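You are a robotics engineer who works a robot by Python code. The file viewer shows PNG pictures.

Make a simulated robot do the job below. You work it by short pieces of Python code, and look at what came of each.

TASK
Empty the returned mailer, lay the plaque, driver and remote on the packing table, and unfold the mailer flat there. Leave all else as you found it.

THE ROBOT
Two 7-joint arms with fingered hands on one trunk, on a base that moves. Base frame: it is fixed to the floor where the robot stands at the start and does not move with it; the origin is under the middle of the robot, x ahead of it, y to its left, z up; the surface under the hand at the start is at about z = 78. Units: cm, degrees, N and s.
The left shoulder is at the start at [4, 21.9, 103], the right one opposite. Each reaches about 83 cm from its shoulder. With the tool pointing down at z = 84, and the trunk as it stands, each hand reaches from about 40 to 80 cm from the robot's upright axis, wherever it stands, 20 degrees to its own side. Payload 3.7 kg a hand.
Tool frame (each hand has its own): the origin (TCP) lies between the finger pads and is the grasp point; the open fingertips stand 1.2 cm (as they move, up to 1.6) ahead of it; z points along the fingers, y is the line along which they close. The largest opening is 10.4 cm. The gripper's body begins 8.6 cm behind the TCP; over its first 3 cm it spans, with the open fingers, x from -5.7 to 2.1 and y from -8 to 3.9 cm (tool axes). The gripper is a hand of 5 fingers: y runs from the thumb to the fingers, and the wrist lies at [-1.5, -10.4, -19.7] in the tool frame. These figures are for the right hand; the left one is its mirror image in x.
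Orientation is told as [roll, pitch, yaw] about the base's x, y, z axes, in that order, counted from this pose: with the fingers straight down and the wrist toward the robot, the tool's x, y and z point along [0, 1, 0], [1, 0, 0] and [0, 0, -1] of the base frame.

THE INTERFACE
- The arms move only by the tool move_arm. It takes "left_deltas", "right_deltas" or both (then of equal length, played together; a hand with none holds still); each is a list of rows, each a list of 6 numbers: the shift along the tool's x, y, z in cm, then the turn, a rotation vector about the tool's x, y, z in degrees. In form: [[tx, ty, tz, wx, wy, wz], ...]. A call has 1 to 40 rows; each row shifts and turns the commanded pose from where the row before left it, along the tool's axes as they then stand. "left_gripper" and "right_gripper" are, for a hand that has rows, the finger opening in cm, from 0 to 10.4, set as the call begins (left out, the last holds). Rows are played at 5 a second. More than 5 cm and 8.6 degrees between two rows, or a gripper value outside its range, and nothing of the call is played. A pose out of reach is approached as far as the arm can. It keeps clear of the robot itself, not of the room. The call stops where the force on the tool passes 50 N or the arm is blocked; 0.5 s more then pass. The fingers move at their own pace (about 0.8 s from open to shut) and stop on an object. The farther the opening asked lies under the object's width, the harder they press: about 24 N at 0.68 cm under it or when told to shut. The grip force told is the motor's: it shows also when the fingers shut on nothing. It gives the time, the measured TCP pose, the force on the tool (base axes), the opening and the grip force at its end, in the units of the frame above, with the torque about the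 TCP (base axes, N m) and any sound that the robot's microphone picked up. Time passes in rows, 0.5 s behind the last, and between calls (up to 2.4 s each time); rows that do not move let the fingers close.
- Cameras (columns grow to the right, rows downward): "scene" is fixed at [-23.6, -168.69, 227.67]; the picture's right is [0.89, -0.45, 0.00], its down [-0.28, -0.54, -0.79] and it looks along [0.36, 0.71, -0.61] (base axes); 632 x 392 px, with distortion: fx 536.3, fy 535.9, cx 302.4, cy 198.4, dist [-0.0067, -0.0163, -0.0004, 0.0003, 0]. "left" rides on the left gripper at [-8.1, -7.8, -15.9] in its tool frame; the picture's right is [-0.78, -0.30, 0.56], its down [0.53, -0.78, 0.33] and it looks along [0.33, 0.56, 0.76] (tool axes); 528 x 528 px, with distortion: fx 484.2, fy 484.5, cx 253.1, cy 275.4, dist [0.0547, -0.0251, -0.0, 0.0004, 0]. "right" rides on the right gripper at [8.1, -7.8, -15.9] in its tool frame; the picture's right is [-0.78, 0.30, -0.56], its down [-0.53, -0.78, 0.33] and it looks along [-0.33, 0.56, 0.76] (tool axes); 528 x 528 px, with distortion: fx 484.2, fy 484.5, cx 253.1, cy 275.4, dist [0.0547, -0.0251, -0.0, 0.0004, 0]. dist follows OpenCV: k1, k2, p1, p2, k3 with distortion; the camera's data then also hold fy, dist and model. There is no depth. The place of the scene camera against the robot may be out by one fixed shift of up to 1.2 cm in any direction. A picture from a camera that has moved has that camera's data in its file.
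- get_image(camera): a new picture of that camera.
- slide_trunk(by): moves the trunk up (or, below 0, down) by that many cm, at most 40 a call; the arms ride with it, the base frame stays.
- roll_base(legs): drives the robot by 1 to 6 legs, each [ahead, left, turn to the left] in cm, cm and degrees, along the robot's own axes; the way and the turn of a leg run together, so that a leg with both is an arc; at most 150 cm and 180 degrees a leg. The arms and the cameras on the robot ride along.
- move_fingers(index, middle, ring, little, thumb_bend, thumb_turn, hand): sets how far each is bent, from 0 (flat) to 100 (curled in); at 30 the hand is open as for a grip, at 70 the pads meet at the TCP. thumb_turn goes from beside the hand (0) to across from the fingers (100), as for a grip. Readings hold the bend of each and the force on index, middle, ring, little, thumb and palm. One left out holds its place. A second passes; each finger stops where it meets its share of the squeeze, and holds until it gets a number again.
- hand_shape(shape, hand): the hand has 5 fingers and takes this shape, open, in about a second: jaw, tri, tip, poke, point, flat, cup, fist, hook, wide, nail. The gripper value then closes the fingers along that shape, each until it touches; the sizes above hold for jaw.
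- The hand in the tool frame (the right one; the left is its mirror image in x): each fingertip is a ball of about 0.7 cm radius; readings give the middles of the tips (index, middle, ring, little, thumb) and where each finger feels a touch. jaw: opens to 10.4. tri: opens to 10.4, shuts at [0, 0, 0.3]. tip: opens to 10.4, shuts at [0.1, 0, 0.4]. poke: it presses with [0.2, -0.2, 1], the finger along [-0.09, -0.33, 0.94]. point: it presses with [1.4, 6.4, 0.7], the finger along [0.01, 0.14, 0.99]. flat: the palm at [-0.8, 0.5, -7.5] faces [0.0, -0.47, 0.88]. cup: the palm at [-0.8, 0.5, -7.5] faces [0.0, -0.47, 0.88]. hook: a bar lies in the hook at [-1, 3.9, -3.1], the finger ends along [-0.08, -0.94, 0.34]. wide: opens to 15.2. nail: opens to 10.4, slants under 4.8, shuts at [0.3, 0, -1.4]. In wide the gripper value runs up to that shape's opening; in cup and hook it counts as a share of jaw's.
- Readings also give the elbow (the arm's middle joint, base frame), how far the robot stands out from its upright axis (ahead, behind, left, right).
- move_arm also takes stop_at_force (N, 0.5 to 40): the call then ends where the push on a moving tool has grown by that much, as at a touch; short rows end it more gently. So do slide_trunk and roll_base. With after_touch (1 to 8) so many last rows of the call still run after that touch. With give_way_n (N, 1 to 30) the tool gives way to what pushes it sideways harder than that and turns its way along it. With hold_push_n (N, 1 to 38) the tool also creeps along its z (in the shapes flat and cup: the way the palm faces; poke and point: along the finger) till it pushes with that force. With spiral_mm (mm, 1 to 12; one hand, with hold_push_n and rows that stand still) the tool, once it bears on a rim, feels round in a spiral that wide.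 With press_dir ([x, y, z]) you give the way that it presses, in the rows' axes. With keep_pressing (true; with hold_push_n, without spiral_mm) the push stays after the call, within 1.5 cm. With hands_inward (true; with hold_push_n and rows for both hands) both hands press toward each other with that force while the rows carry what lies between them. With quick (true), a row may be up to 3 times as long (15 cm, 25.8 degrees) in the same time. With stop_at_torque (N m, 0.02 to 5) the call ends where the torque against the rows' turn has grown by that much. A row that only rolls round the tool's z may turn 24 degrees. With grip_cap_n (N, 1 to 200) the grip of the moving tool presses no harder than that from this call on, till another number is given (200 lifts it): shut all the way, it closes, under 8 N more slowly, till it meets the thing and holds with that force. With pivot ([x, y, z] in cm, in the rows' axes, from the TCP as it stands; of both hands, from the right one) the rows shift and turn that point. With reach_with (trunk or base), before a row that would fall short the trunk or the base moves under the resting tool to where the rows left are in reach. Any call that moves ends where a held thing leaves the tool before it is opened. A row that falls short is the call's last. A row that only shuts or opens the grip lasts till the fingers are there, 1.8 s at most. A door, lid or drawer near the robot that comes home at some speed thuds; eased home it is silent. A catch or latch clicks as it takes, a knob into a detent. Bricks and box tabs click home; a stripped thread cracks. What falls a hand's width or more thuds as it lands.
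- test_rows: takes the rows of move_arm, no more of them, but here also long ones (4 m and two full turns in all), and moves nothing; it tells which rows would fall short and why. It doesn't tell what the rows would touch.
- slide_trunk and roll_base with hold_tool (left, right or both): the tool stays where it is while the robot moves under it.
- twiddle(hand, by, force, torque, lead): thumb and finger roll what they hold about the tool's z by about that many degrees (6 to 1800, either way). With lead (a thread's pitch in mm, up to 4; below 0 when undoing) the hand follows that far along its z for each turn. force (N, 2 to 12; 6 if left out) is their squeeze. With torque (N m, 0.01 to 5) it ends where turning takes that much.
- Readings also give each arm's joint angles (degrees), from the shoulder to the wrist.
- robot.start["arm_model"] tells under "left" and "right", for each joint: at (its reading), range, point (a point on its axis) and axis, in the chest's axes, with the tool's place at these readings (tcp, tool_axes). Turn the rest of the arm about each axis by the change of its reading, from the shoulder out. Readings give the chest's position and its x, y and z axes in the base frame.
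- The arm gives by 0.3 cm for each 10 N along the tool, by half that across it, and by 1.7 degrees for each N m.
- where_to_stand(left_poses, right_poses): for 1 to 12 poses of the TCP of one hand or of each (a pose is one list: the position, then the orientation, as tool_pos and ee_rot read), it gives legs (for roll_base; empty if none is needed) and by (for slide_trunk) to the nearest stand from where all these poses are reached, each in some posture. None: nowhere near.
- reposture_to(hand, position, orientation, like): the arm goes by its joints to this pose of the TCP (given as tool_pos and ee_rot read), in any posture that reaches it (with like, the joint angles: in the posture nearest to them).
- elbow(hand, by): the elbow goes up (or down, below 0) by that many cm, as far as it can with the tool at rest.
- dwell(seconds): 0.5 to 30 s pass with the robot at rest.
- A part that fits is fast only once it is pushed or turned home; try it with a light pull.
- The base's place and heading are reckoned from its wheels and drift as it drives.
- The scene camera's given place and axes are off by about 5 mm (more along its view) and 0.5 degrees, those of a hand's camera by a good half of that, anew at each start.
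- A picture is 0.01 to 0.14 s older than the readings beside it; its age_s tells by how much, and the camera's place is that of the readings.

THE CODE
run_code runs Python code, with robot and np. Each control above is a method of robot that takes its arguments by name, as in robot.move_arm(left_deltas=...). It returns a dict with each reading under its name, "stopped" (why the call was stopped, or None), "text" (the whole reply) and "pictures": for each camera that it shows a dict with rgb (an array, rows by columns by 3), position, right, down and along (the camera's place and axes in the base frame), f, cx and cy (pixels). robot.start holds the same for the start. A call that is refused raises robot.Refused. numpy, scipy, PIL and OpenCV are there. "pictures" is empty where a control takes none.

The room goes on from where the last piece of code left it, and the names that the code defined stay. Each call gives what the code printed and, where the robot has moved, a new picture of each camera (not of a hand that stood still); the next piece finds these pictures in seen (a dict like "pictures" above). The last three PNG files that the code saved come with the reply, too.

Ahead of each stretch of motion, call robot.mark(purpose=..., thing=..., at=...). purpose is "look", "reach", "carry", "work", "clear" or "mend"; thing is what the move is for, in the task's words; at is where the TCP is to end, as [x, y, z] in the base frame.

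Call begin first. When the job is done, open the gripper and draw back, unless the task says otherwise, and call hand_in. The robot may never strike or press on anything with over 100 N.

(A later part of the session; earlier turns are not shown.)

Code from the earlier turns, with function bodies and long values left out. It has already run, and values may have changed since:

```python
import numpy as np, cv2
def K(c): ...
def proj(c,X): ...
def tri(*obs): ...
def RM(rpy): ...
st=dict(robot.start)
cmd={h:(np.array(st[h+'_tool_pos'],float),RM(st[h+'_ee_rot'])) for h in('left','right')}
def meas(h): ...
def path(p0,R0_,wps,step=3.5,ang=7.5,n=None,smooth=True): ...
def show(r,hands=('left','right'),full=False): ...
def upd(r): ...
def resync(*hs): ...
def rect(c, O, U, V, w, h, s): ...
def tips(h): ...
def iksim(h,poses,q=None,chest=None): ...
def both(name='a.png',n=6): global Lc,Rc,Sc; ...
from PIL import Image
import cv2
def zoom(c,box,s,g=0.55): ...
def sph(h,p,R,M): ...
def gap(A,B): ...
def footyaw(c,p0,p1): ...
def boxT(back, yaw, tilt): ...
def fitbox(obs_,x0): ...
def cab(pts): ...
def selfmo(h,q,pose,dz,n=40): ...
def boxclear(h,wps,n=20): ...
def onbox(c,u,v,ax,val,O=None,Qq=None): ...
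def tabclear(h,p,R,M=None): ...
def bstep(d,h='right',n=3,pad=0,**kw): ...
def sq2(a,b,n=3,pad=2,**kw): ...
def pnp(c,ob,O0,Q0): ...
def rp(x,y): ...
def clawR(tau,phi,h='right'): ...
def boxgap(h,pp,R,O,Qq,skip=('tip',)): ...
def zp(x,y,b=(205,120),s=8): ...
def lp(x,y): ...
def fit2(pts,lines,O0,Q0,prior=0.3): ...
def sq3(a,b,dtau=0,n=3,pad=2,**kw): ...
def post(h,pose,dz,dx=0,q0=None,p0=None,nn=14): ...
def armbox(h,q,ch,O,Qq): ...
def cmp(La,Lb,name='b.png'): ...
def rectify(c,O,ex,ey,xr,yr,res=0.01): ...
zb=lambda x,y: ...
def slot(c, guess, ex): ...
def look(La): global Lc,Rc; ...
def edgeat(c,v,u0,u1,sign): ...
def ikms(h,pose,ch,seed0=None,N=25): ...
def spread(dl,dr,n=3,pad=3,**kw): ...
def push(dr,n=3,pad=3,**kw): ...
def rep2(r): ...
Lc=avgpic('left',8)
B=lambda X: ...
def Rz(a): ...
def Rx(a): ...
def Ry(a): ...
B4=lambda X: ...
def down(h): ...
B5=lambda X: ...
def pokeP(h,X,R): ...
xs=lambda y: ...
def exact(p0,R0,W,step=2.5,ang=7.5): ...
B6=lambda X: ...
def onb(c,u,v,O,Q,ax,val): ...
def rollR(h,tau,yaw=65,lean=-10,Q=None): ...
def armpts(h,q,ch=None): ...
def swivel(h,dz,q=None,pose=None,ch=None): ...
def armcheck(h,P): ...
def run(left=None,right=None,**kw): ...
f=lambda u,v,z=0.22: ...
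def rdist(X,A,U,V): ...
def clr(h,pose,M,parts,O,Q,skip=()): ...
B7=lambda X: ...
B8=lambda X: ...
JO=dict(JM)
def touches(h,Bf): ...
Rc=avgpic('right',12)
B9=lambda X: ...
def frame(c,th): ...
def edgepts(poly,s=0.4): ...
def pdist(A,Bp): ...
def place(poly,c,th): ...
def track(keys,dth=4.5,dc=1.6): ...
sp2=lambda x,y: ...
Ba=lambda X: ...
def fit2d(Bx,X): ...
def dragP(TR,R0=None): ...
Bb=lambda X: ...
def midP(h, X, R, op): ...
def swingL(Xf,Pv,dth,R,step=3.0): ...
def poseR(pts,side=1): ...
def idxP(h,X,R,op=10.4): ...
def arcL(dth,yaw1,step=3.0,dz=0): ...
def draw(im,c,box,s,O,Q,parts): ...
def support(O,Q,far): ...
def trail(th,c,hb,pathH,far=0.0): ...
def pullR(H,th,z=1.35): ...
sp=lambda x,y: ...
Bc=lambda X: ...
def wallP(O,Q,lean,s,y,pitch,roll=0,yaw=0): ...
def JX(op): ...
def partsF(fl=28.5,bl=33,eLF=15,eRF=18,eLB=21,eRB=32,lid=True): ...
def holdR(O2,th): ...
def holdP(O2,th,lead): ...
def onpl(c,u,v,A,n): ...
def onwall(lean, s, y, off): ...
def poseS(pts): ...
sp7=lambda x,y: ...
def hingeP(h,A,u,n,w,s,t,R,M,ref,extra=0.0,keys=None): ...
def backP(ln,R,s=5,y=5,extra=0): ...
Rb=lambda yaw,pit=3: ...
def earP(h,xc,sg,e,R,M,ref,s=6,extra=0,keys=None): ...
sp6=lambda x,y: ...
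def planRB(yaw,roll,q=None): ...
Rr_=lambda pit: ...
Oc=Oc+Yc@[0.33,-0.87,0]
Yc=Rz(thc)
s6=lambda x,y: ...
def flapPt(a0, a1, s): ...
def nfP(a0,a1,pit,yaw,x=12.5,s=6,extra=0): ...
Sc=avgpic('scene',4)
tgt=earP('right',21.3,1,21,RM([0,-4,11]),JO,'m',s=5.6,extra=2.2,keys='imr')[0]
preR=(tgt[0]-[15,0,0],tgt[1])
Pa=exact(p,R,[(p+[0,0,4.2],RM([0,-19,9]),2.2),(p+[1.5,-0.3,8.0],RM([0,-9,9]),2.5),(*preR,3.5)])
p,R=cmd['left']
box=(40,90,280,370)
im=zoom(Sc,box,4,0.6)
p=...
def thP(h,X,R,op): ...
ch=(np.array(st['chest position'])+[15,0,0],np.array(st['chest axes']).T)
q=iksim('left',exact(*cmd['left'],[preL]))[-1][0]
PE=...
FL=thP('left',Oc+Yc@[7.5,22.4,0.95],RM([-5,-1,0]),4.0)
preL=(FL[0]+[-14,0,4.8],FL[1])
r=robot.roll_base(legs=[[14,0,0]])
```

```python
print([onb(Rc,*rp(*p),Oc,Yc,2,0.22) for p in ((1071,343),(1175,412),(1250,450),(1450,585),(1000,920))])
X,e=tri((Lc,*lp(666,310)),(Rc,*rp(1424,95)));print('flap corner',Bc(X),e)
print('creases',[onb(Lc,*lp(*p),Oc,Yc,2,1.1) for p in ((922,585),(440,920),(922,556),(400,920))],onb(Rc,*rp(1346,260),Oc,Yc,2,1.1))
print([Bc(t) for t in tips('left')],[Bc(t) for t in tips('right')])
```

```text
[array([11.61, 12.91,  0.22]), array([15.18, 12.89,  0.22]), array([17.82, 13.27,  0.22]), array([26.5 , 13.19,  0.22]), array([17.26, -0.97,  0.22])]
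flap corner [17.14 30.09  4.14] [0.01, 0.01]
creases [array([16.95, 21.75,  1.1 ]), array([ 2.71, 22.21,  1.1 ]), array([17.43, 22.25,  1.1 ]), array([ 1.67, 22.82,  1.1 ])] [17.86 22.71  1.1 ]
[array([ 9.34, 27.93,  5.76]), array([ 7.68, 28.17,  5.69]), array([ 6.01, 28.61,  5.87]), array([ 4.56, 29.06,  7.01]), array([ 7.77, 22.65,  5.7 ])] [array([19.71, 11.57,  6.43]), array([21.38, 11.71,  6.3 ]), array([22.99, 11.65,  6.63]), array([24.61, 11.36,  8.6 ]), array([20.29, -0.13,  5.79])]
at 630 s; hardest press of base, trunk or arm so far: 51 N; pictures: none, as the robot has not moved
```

```python
FL=thP('left',Oc+Yc@[7.7,22.4,1.25],RM([-5,-0.5,0]),4.0)
robot.mark(purpose='work',thing="mailer: press the far side flap flat",at=(FL[0]-[0,0,0.3]).round(1).tolist())
r=run(left=exact(*cmd['left'],[(*FL,1.1)]))
p,R=cmd['left']
r=run(left=[(p+[0,0,-0.3],R),(p+[0,0,-0.6],R)],pad=3,hold_push_n=24,keep_pressing=True,press_dir=down('left'))
print(touches('left',Bc))
PE=[earP('right',21.5,1,e,RM([0,pit,11]),JO,'m',s=5.6,extra=ex,keys='imr')[0] for e,pit,ex in ((23,-4,0.3),(36,-3,0),(49,-2,0),(62,-1,0),(74,-1,0),(85,-1,0))]
robot.mark(purpose='work',thing="mailer: unfold the far back ear",at=(PE[-1][0]-[0,0,0.4]).round(1).tolist())
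r=run(right=PE,stop_at_force=6)
if r and not r['stopped']:
    p,R=cmd['right']
    r=run(right=[(p+[0,0,-0.25],R),(p+[0,0,-0.5],R)],pad=3,hold_push_n=16,keep_pressing=True,press_dir=down('right'))
print(touches('left',Bc),touches('right',Bc))
both('a.png')
```

```text
left wall/cabinet/table clearance of arm axis, err (np.float64(24.9), 64.7, np.float64(21.0), np.float64(0.0))
t 631.1 stopped None
left pos [67.59, -4.34, 79.53] rot [-5.3, -0.7, -0.2] F [0.5, -0.4, 0.5] T [0.0, 0.03, 0.0] open 4.02 grip 0.1 ff [0.1, 0.2, 0.0, 0.0, 0.1, 0.0]
   q [54.0, -2.0, -38.1, 44.1, 13.8, -56.4, 33.7] elbow [30.12, 11.81, 100.06]
right pos [50.81, -19.82, 84.27] rot [0.1, -3.9, 11.0] F [-0.1, 0.8, -0.1] T [-0.03, -0.01, 0.02] open 9.74 grip 0.1 ff [0.0, 0.0, 0.1, 0.0, 0.0, 0.0]
   q [24.6, 17.5, -28.0, 107.9, 13.9, -81.7, 21.7] elbow [17.5, -38.12, 90.39]
    left joints allow a turn about the tool's z of: [40.0, -30.0] | hardest press of base, trunk or arm so far: 51 N | stops so far: 3, the hardest at 52 N
left wall/cabinet/table clearance of arm axis, err (np.float64(25.0), 64.7, np.float64(20.4), np.float64(0.0))
t 632.7 stopped None
left pos [67.69, -4.53, 79.46] rot [-5.4, -0.8, -0.3] F [-4.8, 2.4, 24.9] T [0.2, 0.41, -0.03] open 4.13 grip 6.8 ff [0.0, 7.3, 0.0, 0.0, 19.1, 0.0]
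   q [55.1, -3.1, -37.8, 40.4, 14.1, -54.2, 32.8] elbow [30.85, 11.23, 100.67]
right pos [50.67, -19.84, 84.33] rot [0.0, -4.1, 11.0] F [-0.9, -0.2, -0.1] T [-0.05, 0.01, -0.02] open 9.74 grip 0.0 ff [0.1, 0.0, 0.0, 0.0, 0.0, 0.1]
   q [24.7, 17.4, -28.0, 107.5, 14.0, -81.5, 21.6] elbow [17.54, -37.82, 90.73]
    left_touch: [-, [1.54, 2.41, 1.15], -, -, [0.49, -3.15, 1.11]] | left joints allow a turn about the tool's z of: [40.0, -30.0] | hardest press of base, trunk or arm so far: 51 N | stops so far: 3, the hardest at 52 N
[(1, 7.3, [7.6, 27.93, 0.23]), (4, 19.1, [7.54, 22.28, 0.29])]
right wall/cabinet/table clearance of arm axis, err (np.float64(61.6), 16.7, np.float64(17.4), np.float64(0.001))
t 636.8 stopped None
left pos [67.77, -4.54, 79.5] rot [-5.4, -0.8, -0.3] F [-3.3, 0.9, 23.7] T [0.17, 0.51, 0.01] open 4.07 grip 0.9 ff [0.0, 5.6, 0.1, 0.0, 19.0, 0.0]
   q [55.2, -3.1, -37.8, 40.5, 14.1, -54.4, 32.9] elbow [30.28, 11.23, 100.6]
right pos [57.4, -18.65, 79.82] rot [-0.2, -1.1, 11.0] F [0.8, -0.8, 0.1] T [-0.03, -0.03, 0.01] open 9.74 grip 0.1 ff [0.1, 0.2, 0.1, 0.0, 0.1, 0.1]
   q [33.7, 12.3, -31.1, 84.1, 15.3, -71.1, 18.5] elbow [22.07, -35.08, 92.41]
    left_touch: [-, [1.44, 2.26, 1.13], -, -, [0.41, -3.27, 1.11]] | right joints allow a turn about the tool's z of: [100.0, -90.0] | hardest press of base, trunk or arm so far: 51 N | stops so far: 3, the hardest at 52 N
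right wall/cabinet/table clearance of arm axis, err (np.float64(61.6), 19.0, np.float64(17.1), np.float64(0.0))
t 638.4 stopped None
left pos [67.53, -4.56, 79.56] rot [-5.5, -1.2, -0.4] F [-1.9, 1.4, 23.6] T [0.17, 0.43, -0.02] open 4.08 grip 1.7 ff [0.0, 5.8, 0.0, 0.1, 18.4, 0.1]
   q [55.0, -3.1, -37.8, 40.4, 14.0, -54.0, 32.9] elbow [30.85, 11.74, 100.7]
right pos [57.55, -18.58, 79.25] rot [-0.4, -2.1, 11.1] F [-2.5, -1.7, 16.8] T [-0.1, 0.04, 0.0] open 9.47 grip 0.1 ff [0.0, 8.6, 0.1, 0.0, 8.3, 0.1]
   q [33.1, 12.1, -31.2, 83.0, 14.5, -68.9, 18.5] elbow [21.64, -35.5, 92.2]
    left_touch: [-, [1.57, 2.44, 1.1], -, -, [0.48, -3.19, 1.1]] | right_touch: [-, [-0.85, 6.11, 1.11], -, -, [0.13, -6.42, 0.66]] | right joints allow a turn about the tool's z of: [90.0, -90.0] | hardest press of base, trunk or arm so far: 51 N | stops so far: 3, the hardest at 52 N
[(1, 5.8, [7.58, 27.82, 0.4]), (4, 18.4, [7.53, 22.08, 0.38])] [(1, 8.6, [21.23, 18.79, 0.4]), (4, 8.3, [20.27, 6.25, 0.38])]
at 639 s; hardest press of base, trunk or arm so far: 51 N; pictures: scene, right, left, a.png
```

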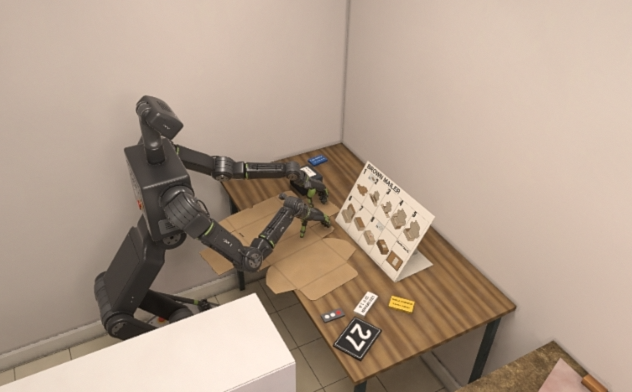

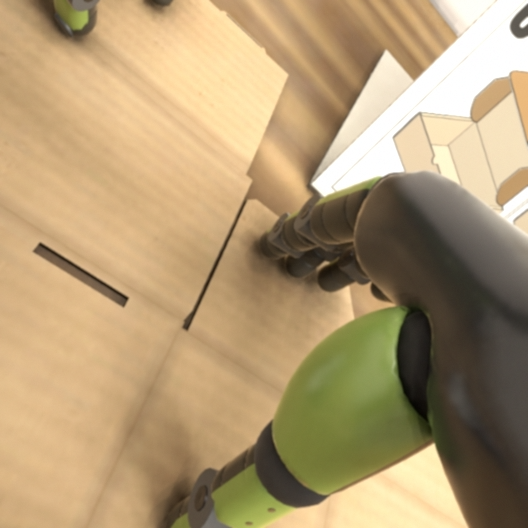

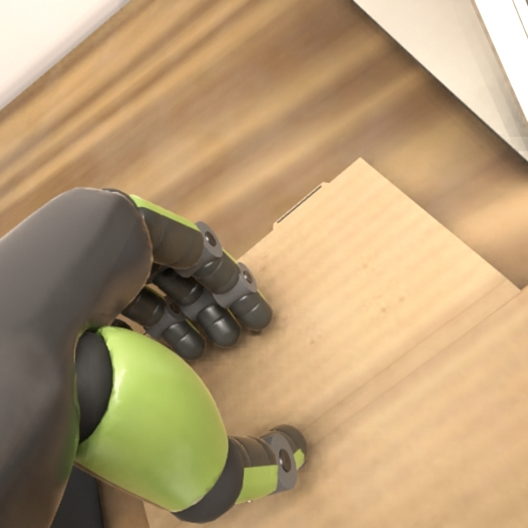

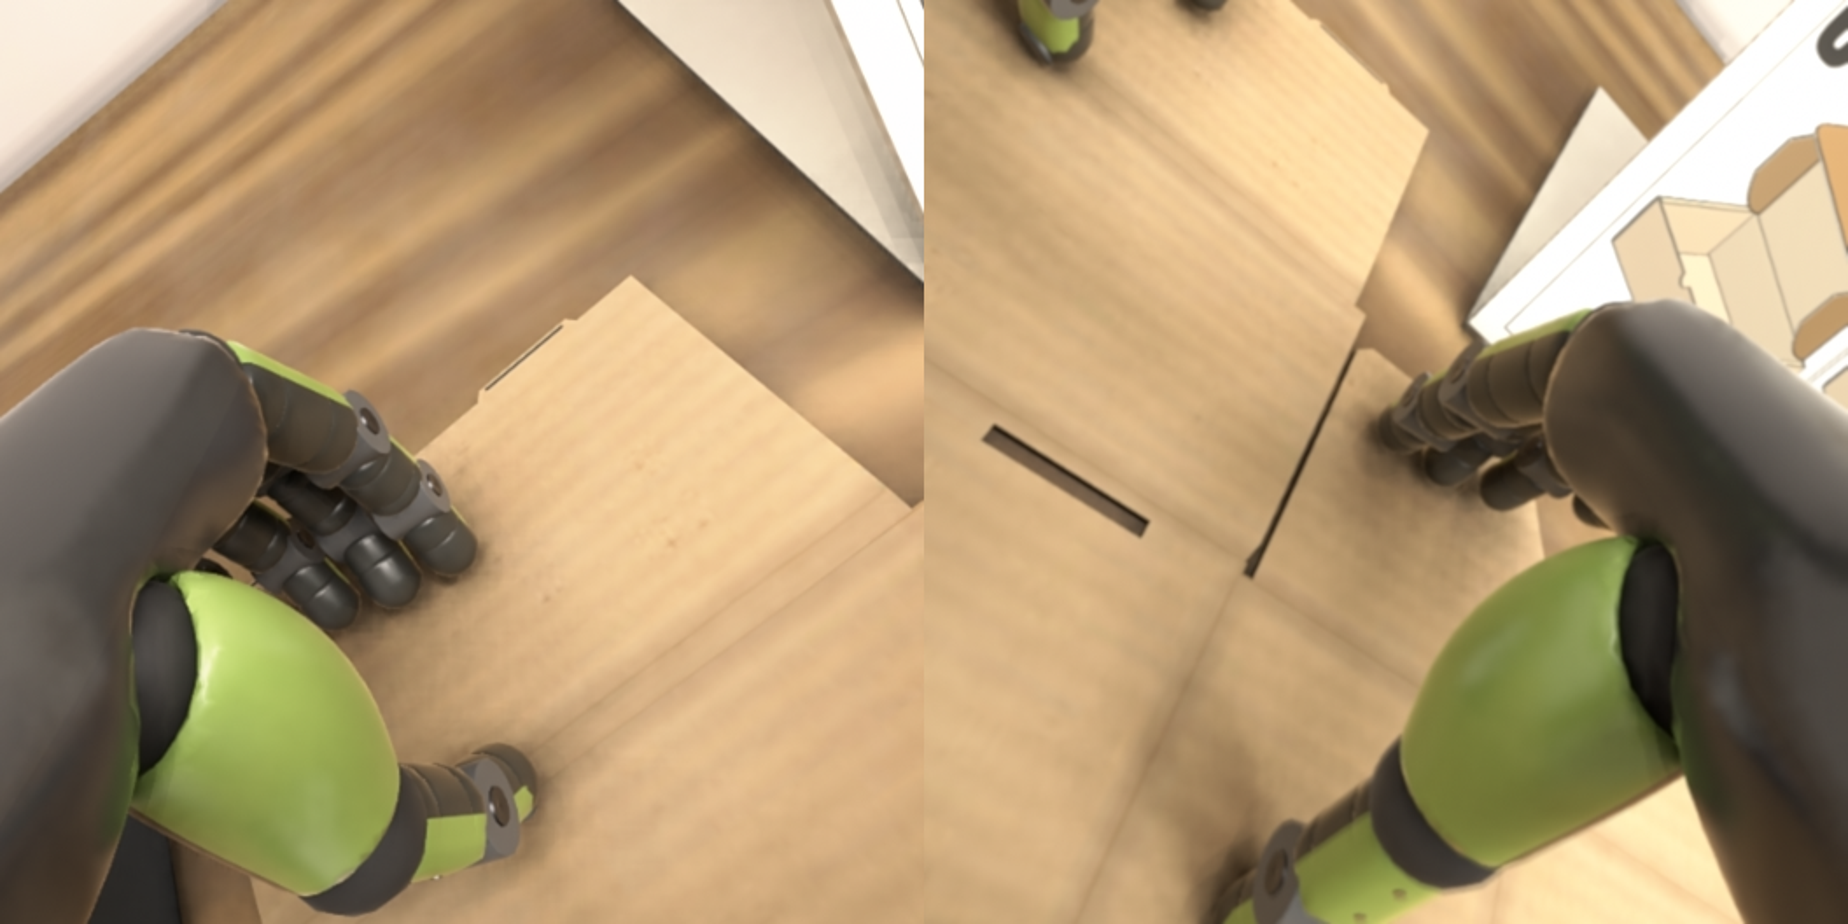

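```python
robot.mark(purpose='work',thing="mailer: hold the last creases flat till they set",at=meas('right')[0].round(1).tolist())
r=robot.dwell(seconds=20);upd(r);show(r)
resync()
(pl,Rl),(pr,Rr)=cmd['left'],cmd['right']
robot.mark(purpose='clear',thing='mailer',at=(pr+[-1,0,7]).round(1).tolist())
r=run(left=exact(pl,Rl,[(pl+[0,0,3],Rl,1.5),(pl+[-1.5,0,8],Rl,2.6)]),right=exact(pr,Rr,[(pr+[0,0,3],Rr,1.5),(pr+[-1.5,0,8],Rr,2.6)]));resync()
both('a.png')
Image.fromarray(zoom(Sc,(180,140,440,340),6,0.8)).save('s.png')
```

```text
t 659.0 stopped None
left pos [67.5, -4.57, 79.54] rot [-5.1, -1.0, -0.3] F [-2.4, 1.5, 24.6] T [0.14, 0.47, -0.02] open 4.08 grip 3.1 ff [0.1, 6.2, 0.1, 0.1, 18.5, 0.0]
   q [55.2, -3.2, -37.9, 40.1, 13.7, -54.1, 33.0] elbow [30.63, 11.19, 100.63]
right pos [57.36, -18.6, 79.27] rot [-0.3, -1.9, 11.0] F [-3.6, -1.7, 15.1] T [-0.05, 0.02, -0.05] open 9.25 grip 0.1 ff [0.0, 8.1, 0.0, 0.1, 7.8, 0.1]
   q [33.2, 12.1, -31.2, 83.0, 14.6, -69.2, 18.5] elbow [21.52, -34.96, 91.92]
    left_touch: [-, [1.51, 2.35, 1.16], -, -, [0.34, -3.07, 1.04]] | right_touch: [-, [-0.86, 6.19, 1.19], -, -, [0.3, -6.41, 0.72]] | hardest press of base, trunk or arm so far: 51 N | stops so far: 3, the hardest at 52 N
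left wall/cabinet/table clearance of arm axis, err (np.float64(25.0), 64.6, np.float64(22.4), np.float64(0.001))
right wall/cabinet/table clearance of arm axis, err (np.float64(61.6), 18.7, np.float64(17.9), np.float64(0.001))
t 660.2 stopped stopped in row 4 (left hand): the held thing left the tool; the commanded pose is now the measured one
left pos [67.55, -4.35, 80.17] rot [-5.0, -0.5, -0.1] F [-0.4, 0.4, -0.6] T [-0.02, -0.01, 0.02] open 4.15 grip 0.1 ff [0.0, 0.1, 0.0, 0.0, 0.0, 0.0]
   q [55.0, -0.9, -41.3, 45.3, 15.9, -57.5, 35.4] elbow [30.45, 12.35, 100.46]
right pos [57.69, -18.68, 80.57] rot [-0.2, -0.9, 10.9] F [-0.9, 0.0, 0.2] T [0.0, 0.0, 0.0] open 9.58 grip 0.1 ff [0.1, 0.1, 0.0, 0.0, 0.1, 0.0]
   q [34.0, 12.3, -30.7, 85.4, 15.4, -72.6, 18.5] elbow [21.9, -35.39, 92.45]
    left joints allow a turn about the tool's z of: [40.0, -30.0] | right joints allow a turn about the tool's z of: [90.0, -90.0] | hardest press of base, trunk or arm so far: 51 N | stops so far: 3, the hardest at 52 N | stopped in row 4 (left hand): the held thing left the tool; the commanded pose is now the measured one
at 661 s; hardest press of base, trunk or arm so far: 51 N; pictures: scene, right, left, a.png, s.png
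```

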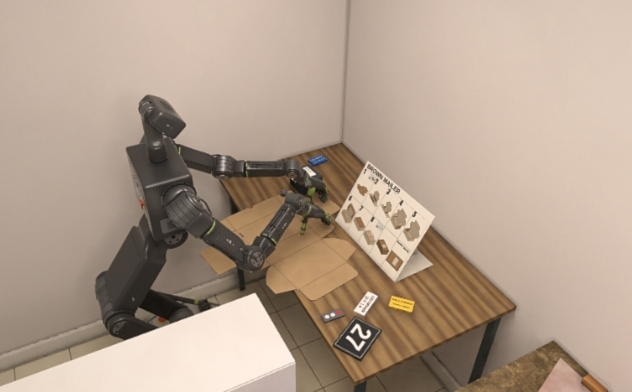

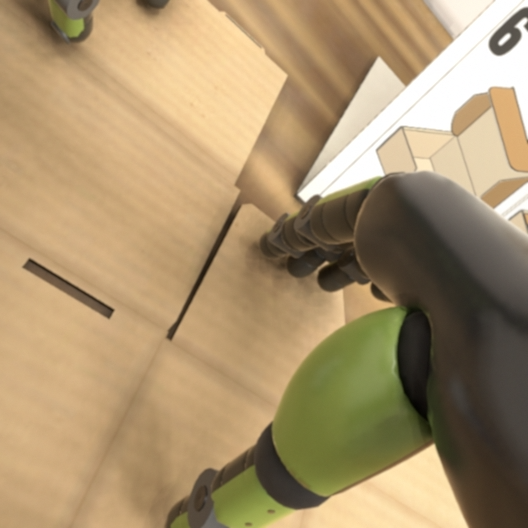

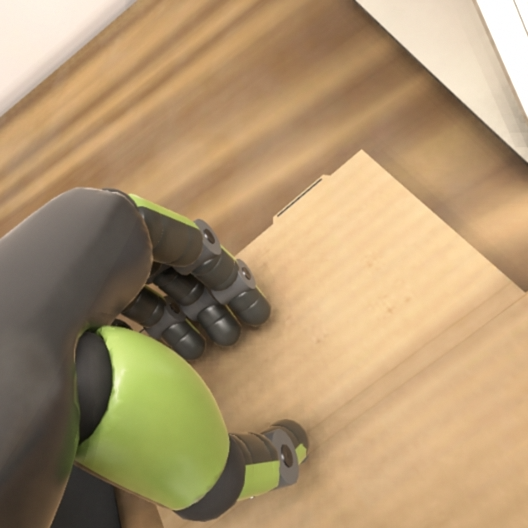

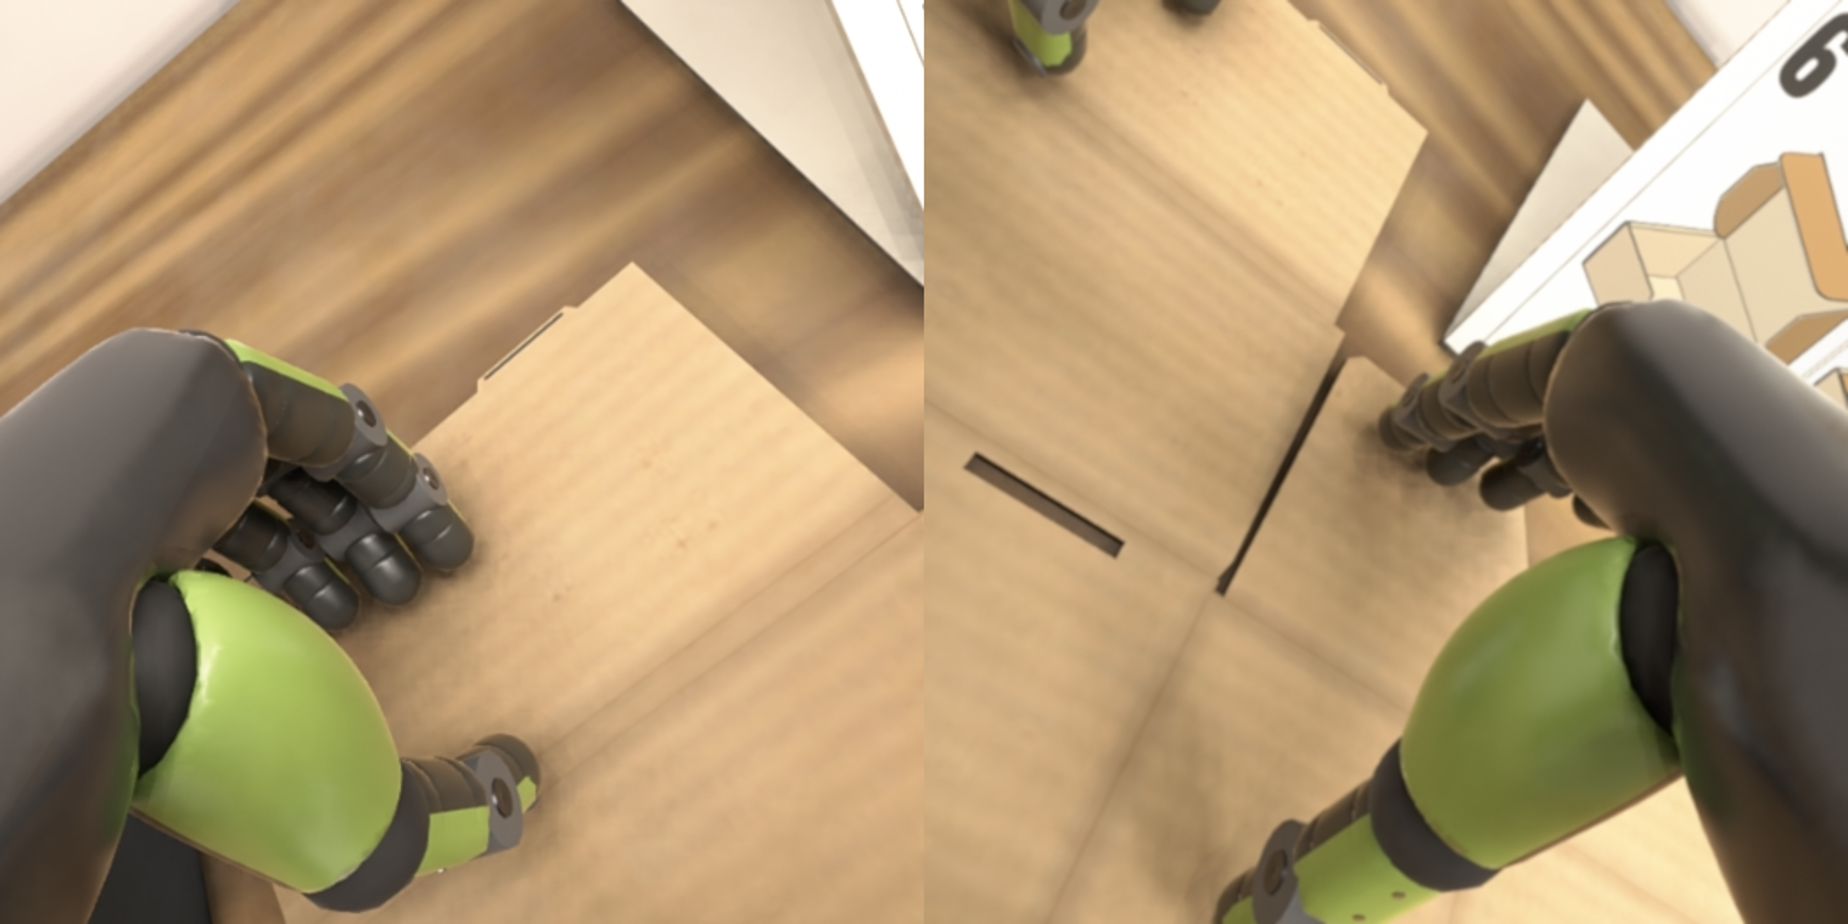

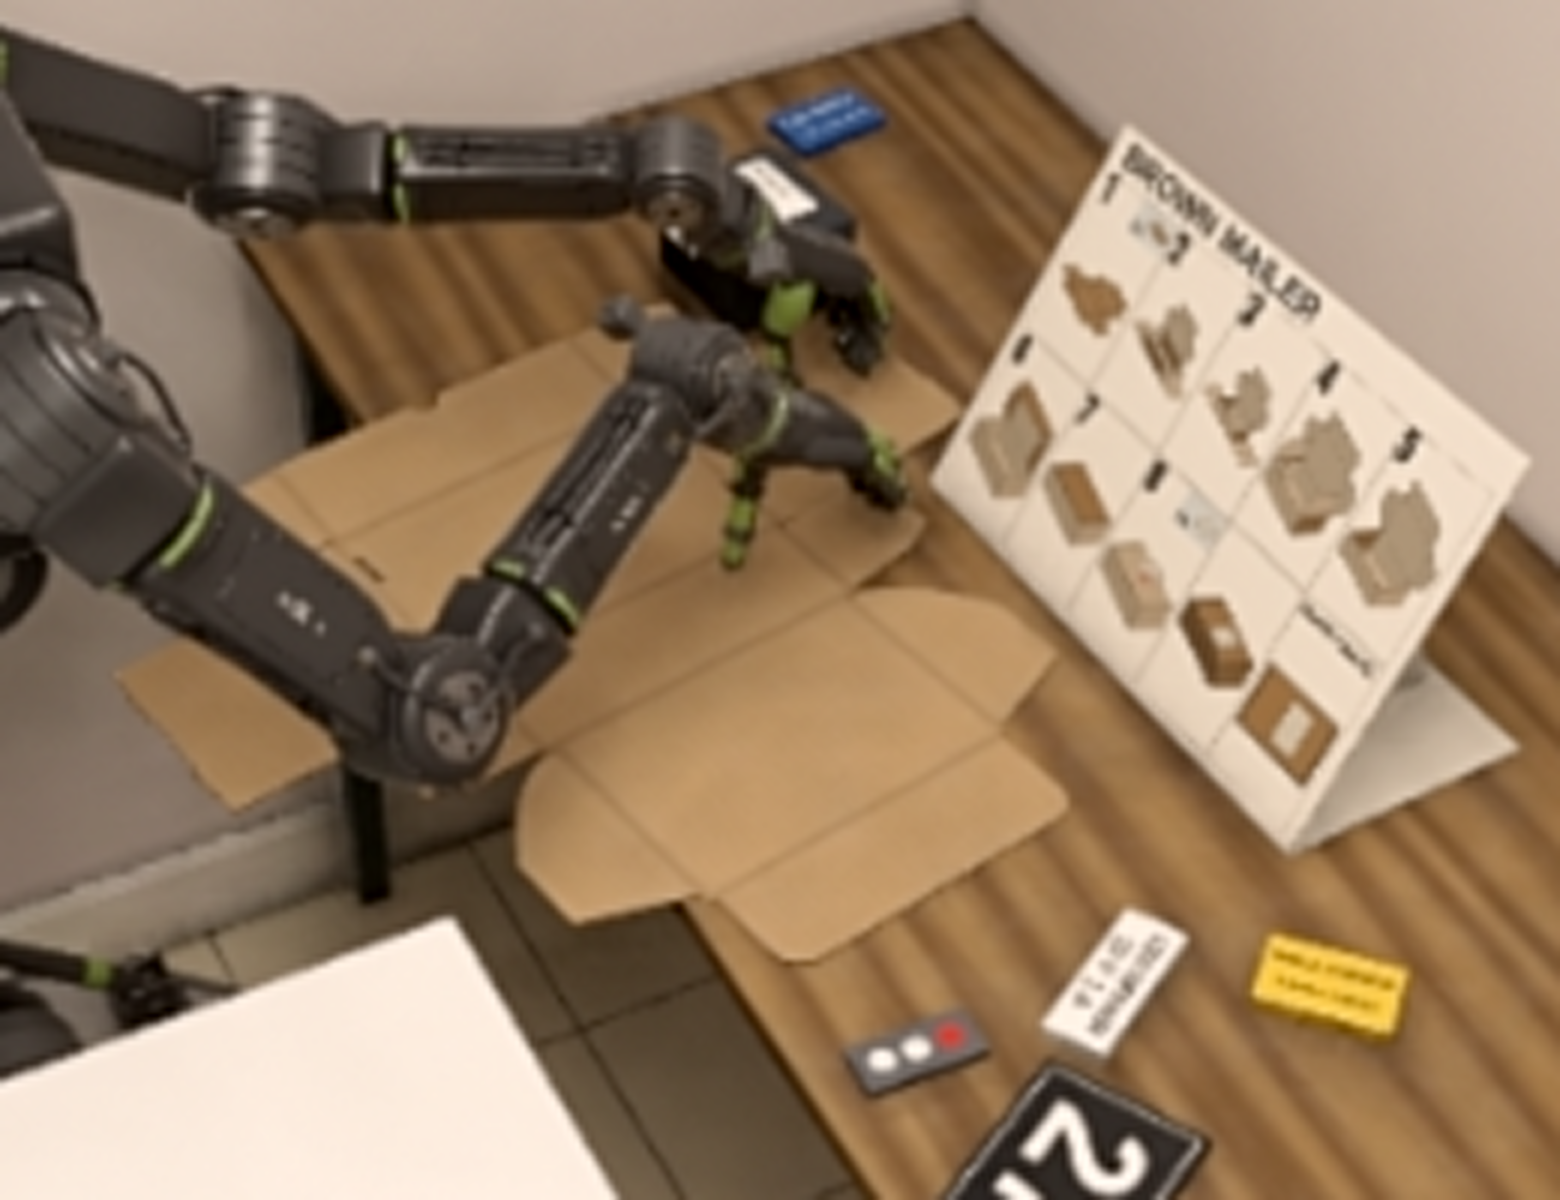

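```python
(pl,Rl),(pr,Rr)=cmd['left'],cmd['right']
r=run(left=exact(pl,Rl,[(pl+[-1,0,5],Rl,2)]),right=exact(pr,Rr,[(pr+[-1,0,5],Rr,2)]));resync()
both('a.png')
Image.fromarray(zoom(Sc,(270,160,370,260),12,0.8)).save('s.png')
```

```text
left wall/cabinet/table clearance of arm axis, err (np.float64(24.9), 65.3, np.float64(22.7), np.float64(0.0))
right wall/cabinet/table clearance of arm axis, err (np.float64(61.6), 19.0, np.float64(18.3), np.float64(0.0))
t 665.0 stopped None
left pos [66.58, -4.32, 85.25] rot [-5.0, -0.5, -0.1] F [0.1, -0.2, -1.4] T [0.0, 0.03, 0.0] open 4.15 grip 0.1 ff [0.0, 0.0, 0.0, 0.1, 0.0, 0.1]
   q [55.1, 1.7, -40.1, 56.9, 16.4, -67.8, 36.2] elbow [30.5, 14.0, 100.55]
right pos [56.6, -18.72, 85.62] rot [-0.1, -1.1, 11.1] F [-0.5, -0.5, -0.1] T [-0.01, 0.02, -0.04] open 9.64 grip 0.0 ff [0.1, 0.0, 0.0, 0.0, 0.1, 0.1]
   q [36.2, 13.0, -29.5, 92.8, 16.8, -81.7, 19.4] elbow [22.82, -35.85, 93.25]
    left joints allow a turn about the tool's z of: [60.0, -50.0] | right joints allow a turn about the tool's z of: [90.0, -110.0] | hardest press of base, trunk or arm so far: 51 N | stops so far: 3, the hardest at 52 N
at 666 s; hardest press of base, trunk or arm so far: 51 N; pictures: scene, right, left, a.png, s.png
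```

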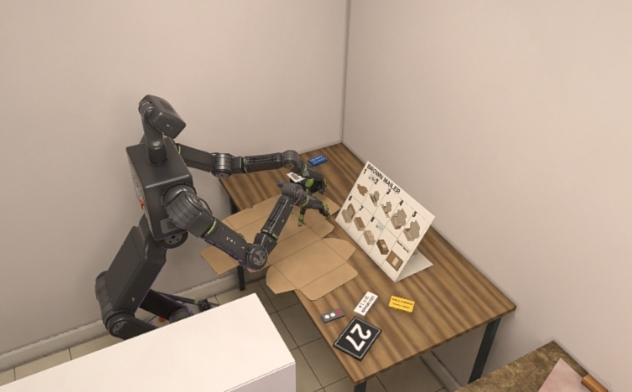

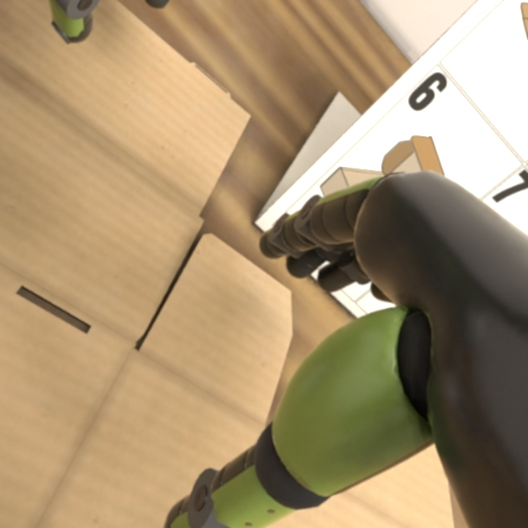

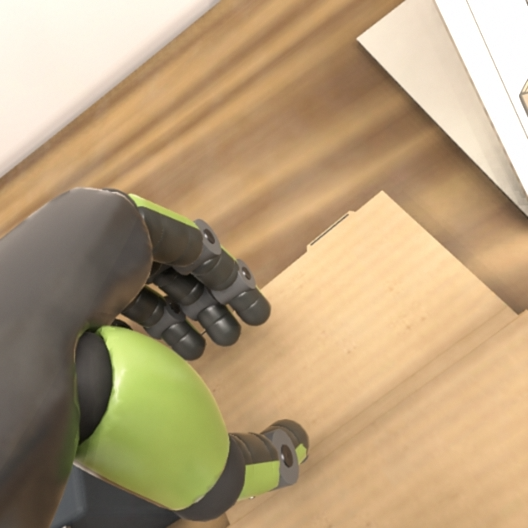

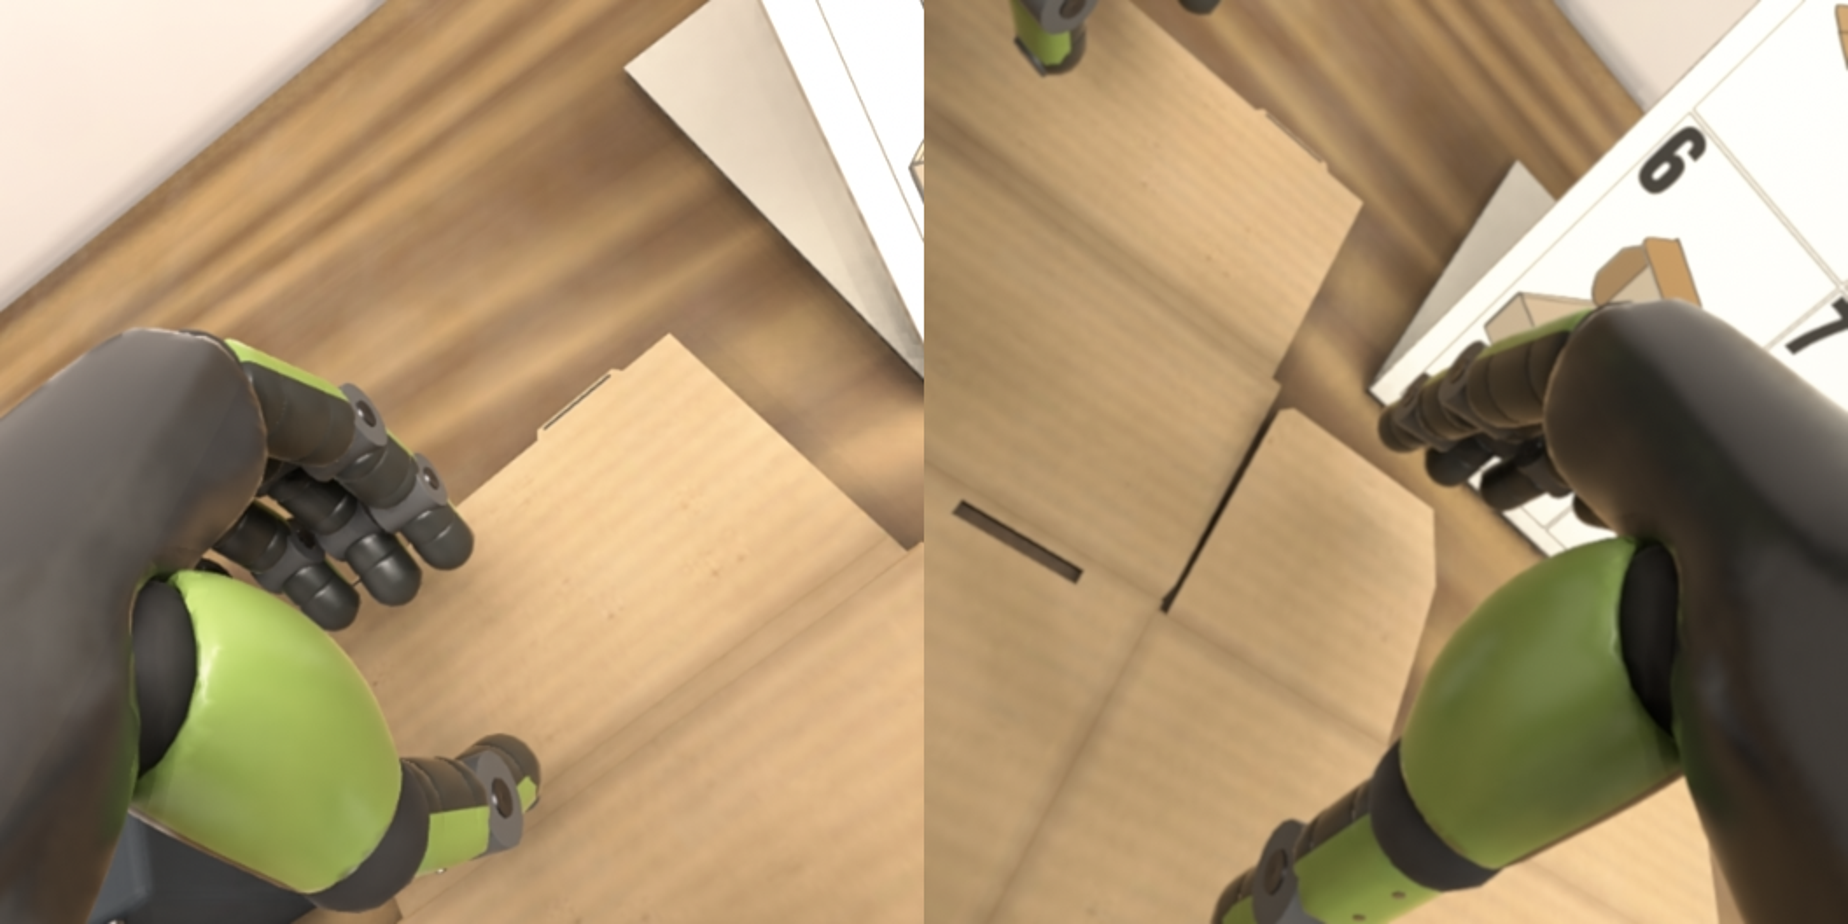

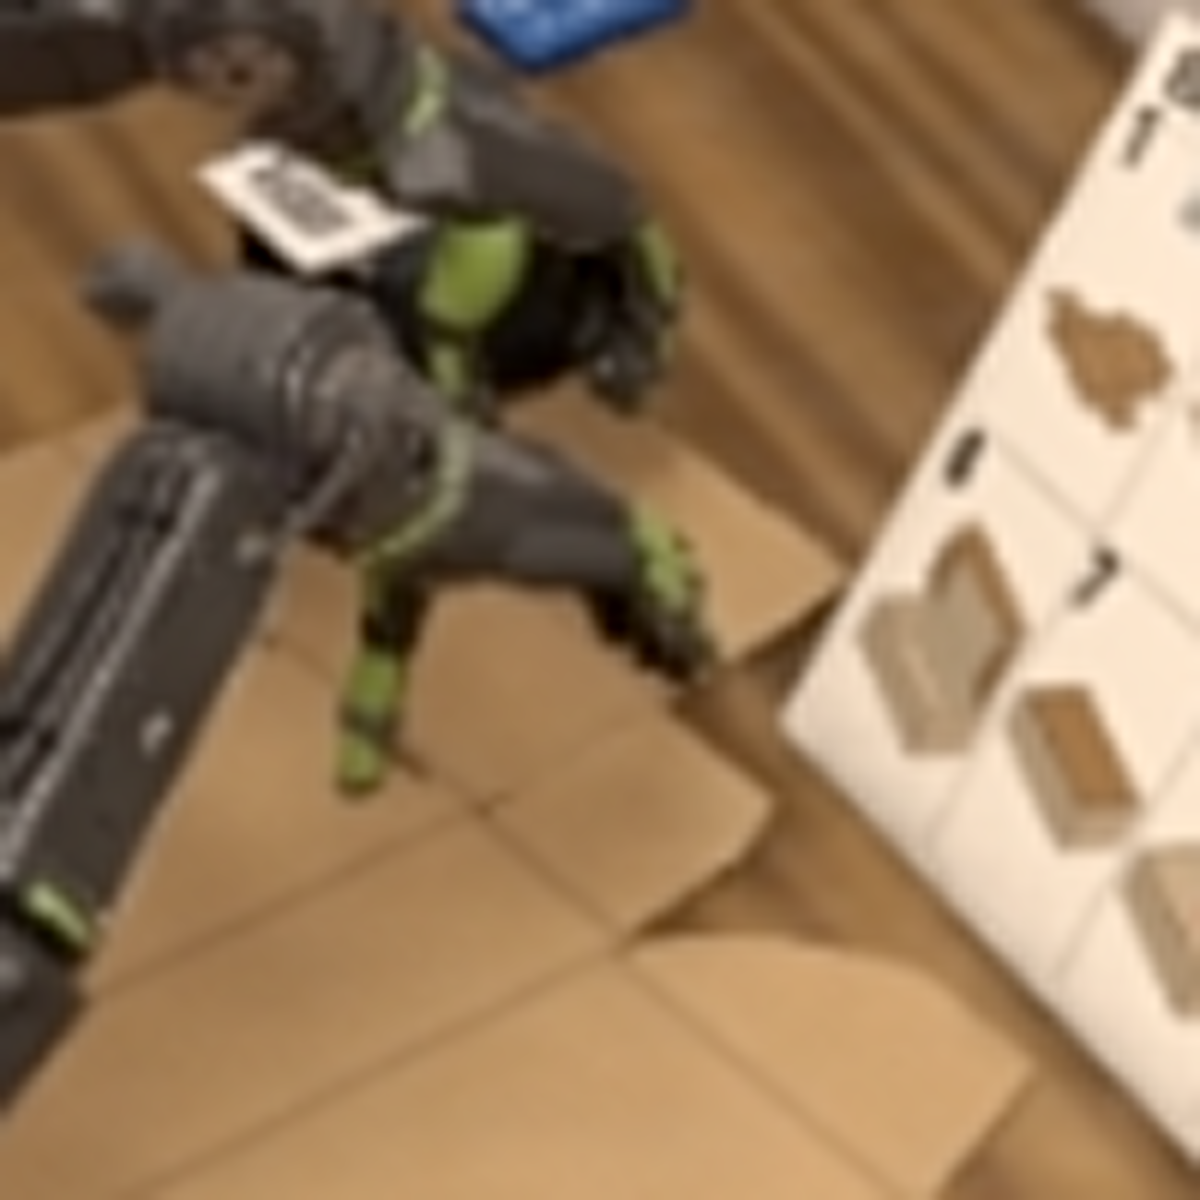

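```python
X,e=tri((Lc,*lp(669,334)),(Rc,*rp(1362,203)));print('flap corner',Bc(X),e)
X,e=tri((Lc,*lp(909,550)),(Rc,*rp(1274,378)));print('crease1 notch',Bc(X),e)
print('card foot corner',tri((Lc,*lp(625,68)),(Rc,*rp(1516,160))))
print([onb(Rc,*rp(*p),Oc,Yc,2,0.22) for p in ((958,508),(1079,576),(1165,611))])
print('ear side pts on x=18.0',[onb(Rc,*rp(*p),Oc,Yc,0,18.0) for p in ((1168,610),(1277,410))])
s12=lambda x,y:(270+(x+0.5)/12-0.5,160+(y+0.5)/12-0.5)
X,e=tri((Rc,*rp(1434,510)),(Sc,*s12(773,797)));print('ear corner',Bc(X),e)
X,e=tri((Rc,*rp(1165,611)),(Sc,*s12(488,808)));print('ref corner',Bc(X),e)
X,e=tri((Rc,*rp(1362,203)),(Sc,*s12(845,577)));print('flap corner',Bc(X),e)
```

```text
flap corner [17.01 29.92  2.75] [0.07, 0.07]
crease1 notch [17.2  21.27  1.81] [0.05, 0.05]
card foot corner (array([ 85.91, -15.76,  79.78]), [0.11, 0.11])
[array([11.69, 12.8 ,  0.22]), array([15.23, 12.78,  0.22]), array([17.83, 13.11,  0.22])]
ear side pts on x=18.0 [array([18.  , 13.35, -0.19]), array([18.  , 20.81,  1.1 ])]
ear corner [24.46 20.67  2.  ] [0.17, 0.17]
ref corner [17.74 13.07  0.95] [0.25, 0.25]
flap corner [17.13 30.47  2.5 ] [0.14, 0.14]
at 666 s; hardest press of base, trunk or arm so far: 51 N; pictures: none, as the robot has not moved
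```

```python
(pl,Rl),(pr,Rr)=cmd['left'],cmd['right']
PL=path(pl,Rl,[(pl+[-3,0,7],Rl),(np.array([46,10,102.]),RM([0,-10,0]))],3.5)
PRt=path(pr,Rr,[(pr+[-3,-1,7],Rr),(np.array([44,-27,102.]),RM([0,-10,5]))],3.0)
robot.mark(purpose='clear',thing='mailer',at=[44,-27,102])
r=run(left=PL,right=PRt,left_gripper=10.4,right_gripper=10.4)
both('a.png');Sc0=Sc
Image.fromarray(zoom(Sc,(180,140,440,380),6,0.8)).save('s.png')
Image.fromarray(rect(Sc,(110,45,78.1),(0,-1,0),(-1,0,0),140,105,9)).save('t.png')
```

```text
left wall/cabinet/table clearance of arm axis, err (np.float64(10.0), 65.6, np.float64(21.4), np.float64(0.001))
right wall/cabinet/table clearance of arm axis, err (np.float64(62.1), 12.1, np.float64(19.6), np.float64(0.0))
t 668.9 stopped None
left pos [45.96, 10.16, 102.1] rot [0.0, -9.8, -0.1] F [0.9, 0.4, -0.2] T [-0.02, 0.02, 0.0] open 9.67 grip 0.1 ff [0.0, 0.0, 0.1, 0.1, 0.0, 0.0]
   q [45.1, 35.4, -30.5, 132.2, 30.1, -108.2, 47.4] elbow [23.83, 31.74, 100.03]
right pos [43.96, -26.71, 102.03] rot [-0.4, -9.7, 5.0] F [0.5, 0.4, -0.4] T [-0.02, 0.03, 0.01] open 9.64 grip 0.1 ff [0.1, 0.1, 0.0, 0.0, 0.0, 0.1]
   q [36.9, 28.3, -17.1, 135.1, 29.1, -111.4, 31.7] elbow [21.6, -43.85, 96.26]
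    left joints allow a turn about the tool's z of: [240.0, -10.0] | right joints allow a turn about the tool's z of: [10.0, -230.0] | hardest press of base, trunk or arm so far: 51 N | stops so far: 3, the hardest at 52 N
at 670 s; hardest press of base, trunk or arm so far: 51 N; pictures: scene, right, left, a.png, s.png, t.png
```

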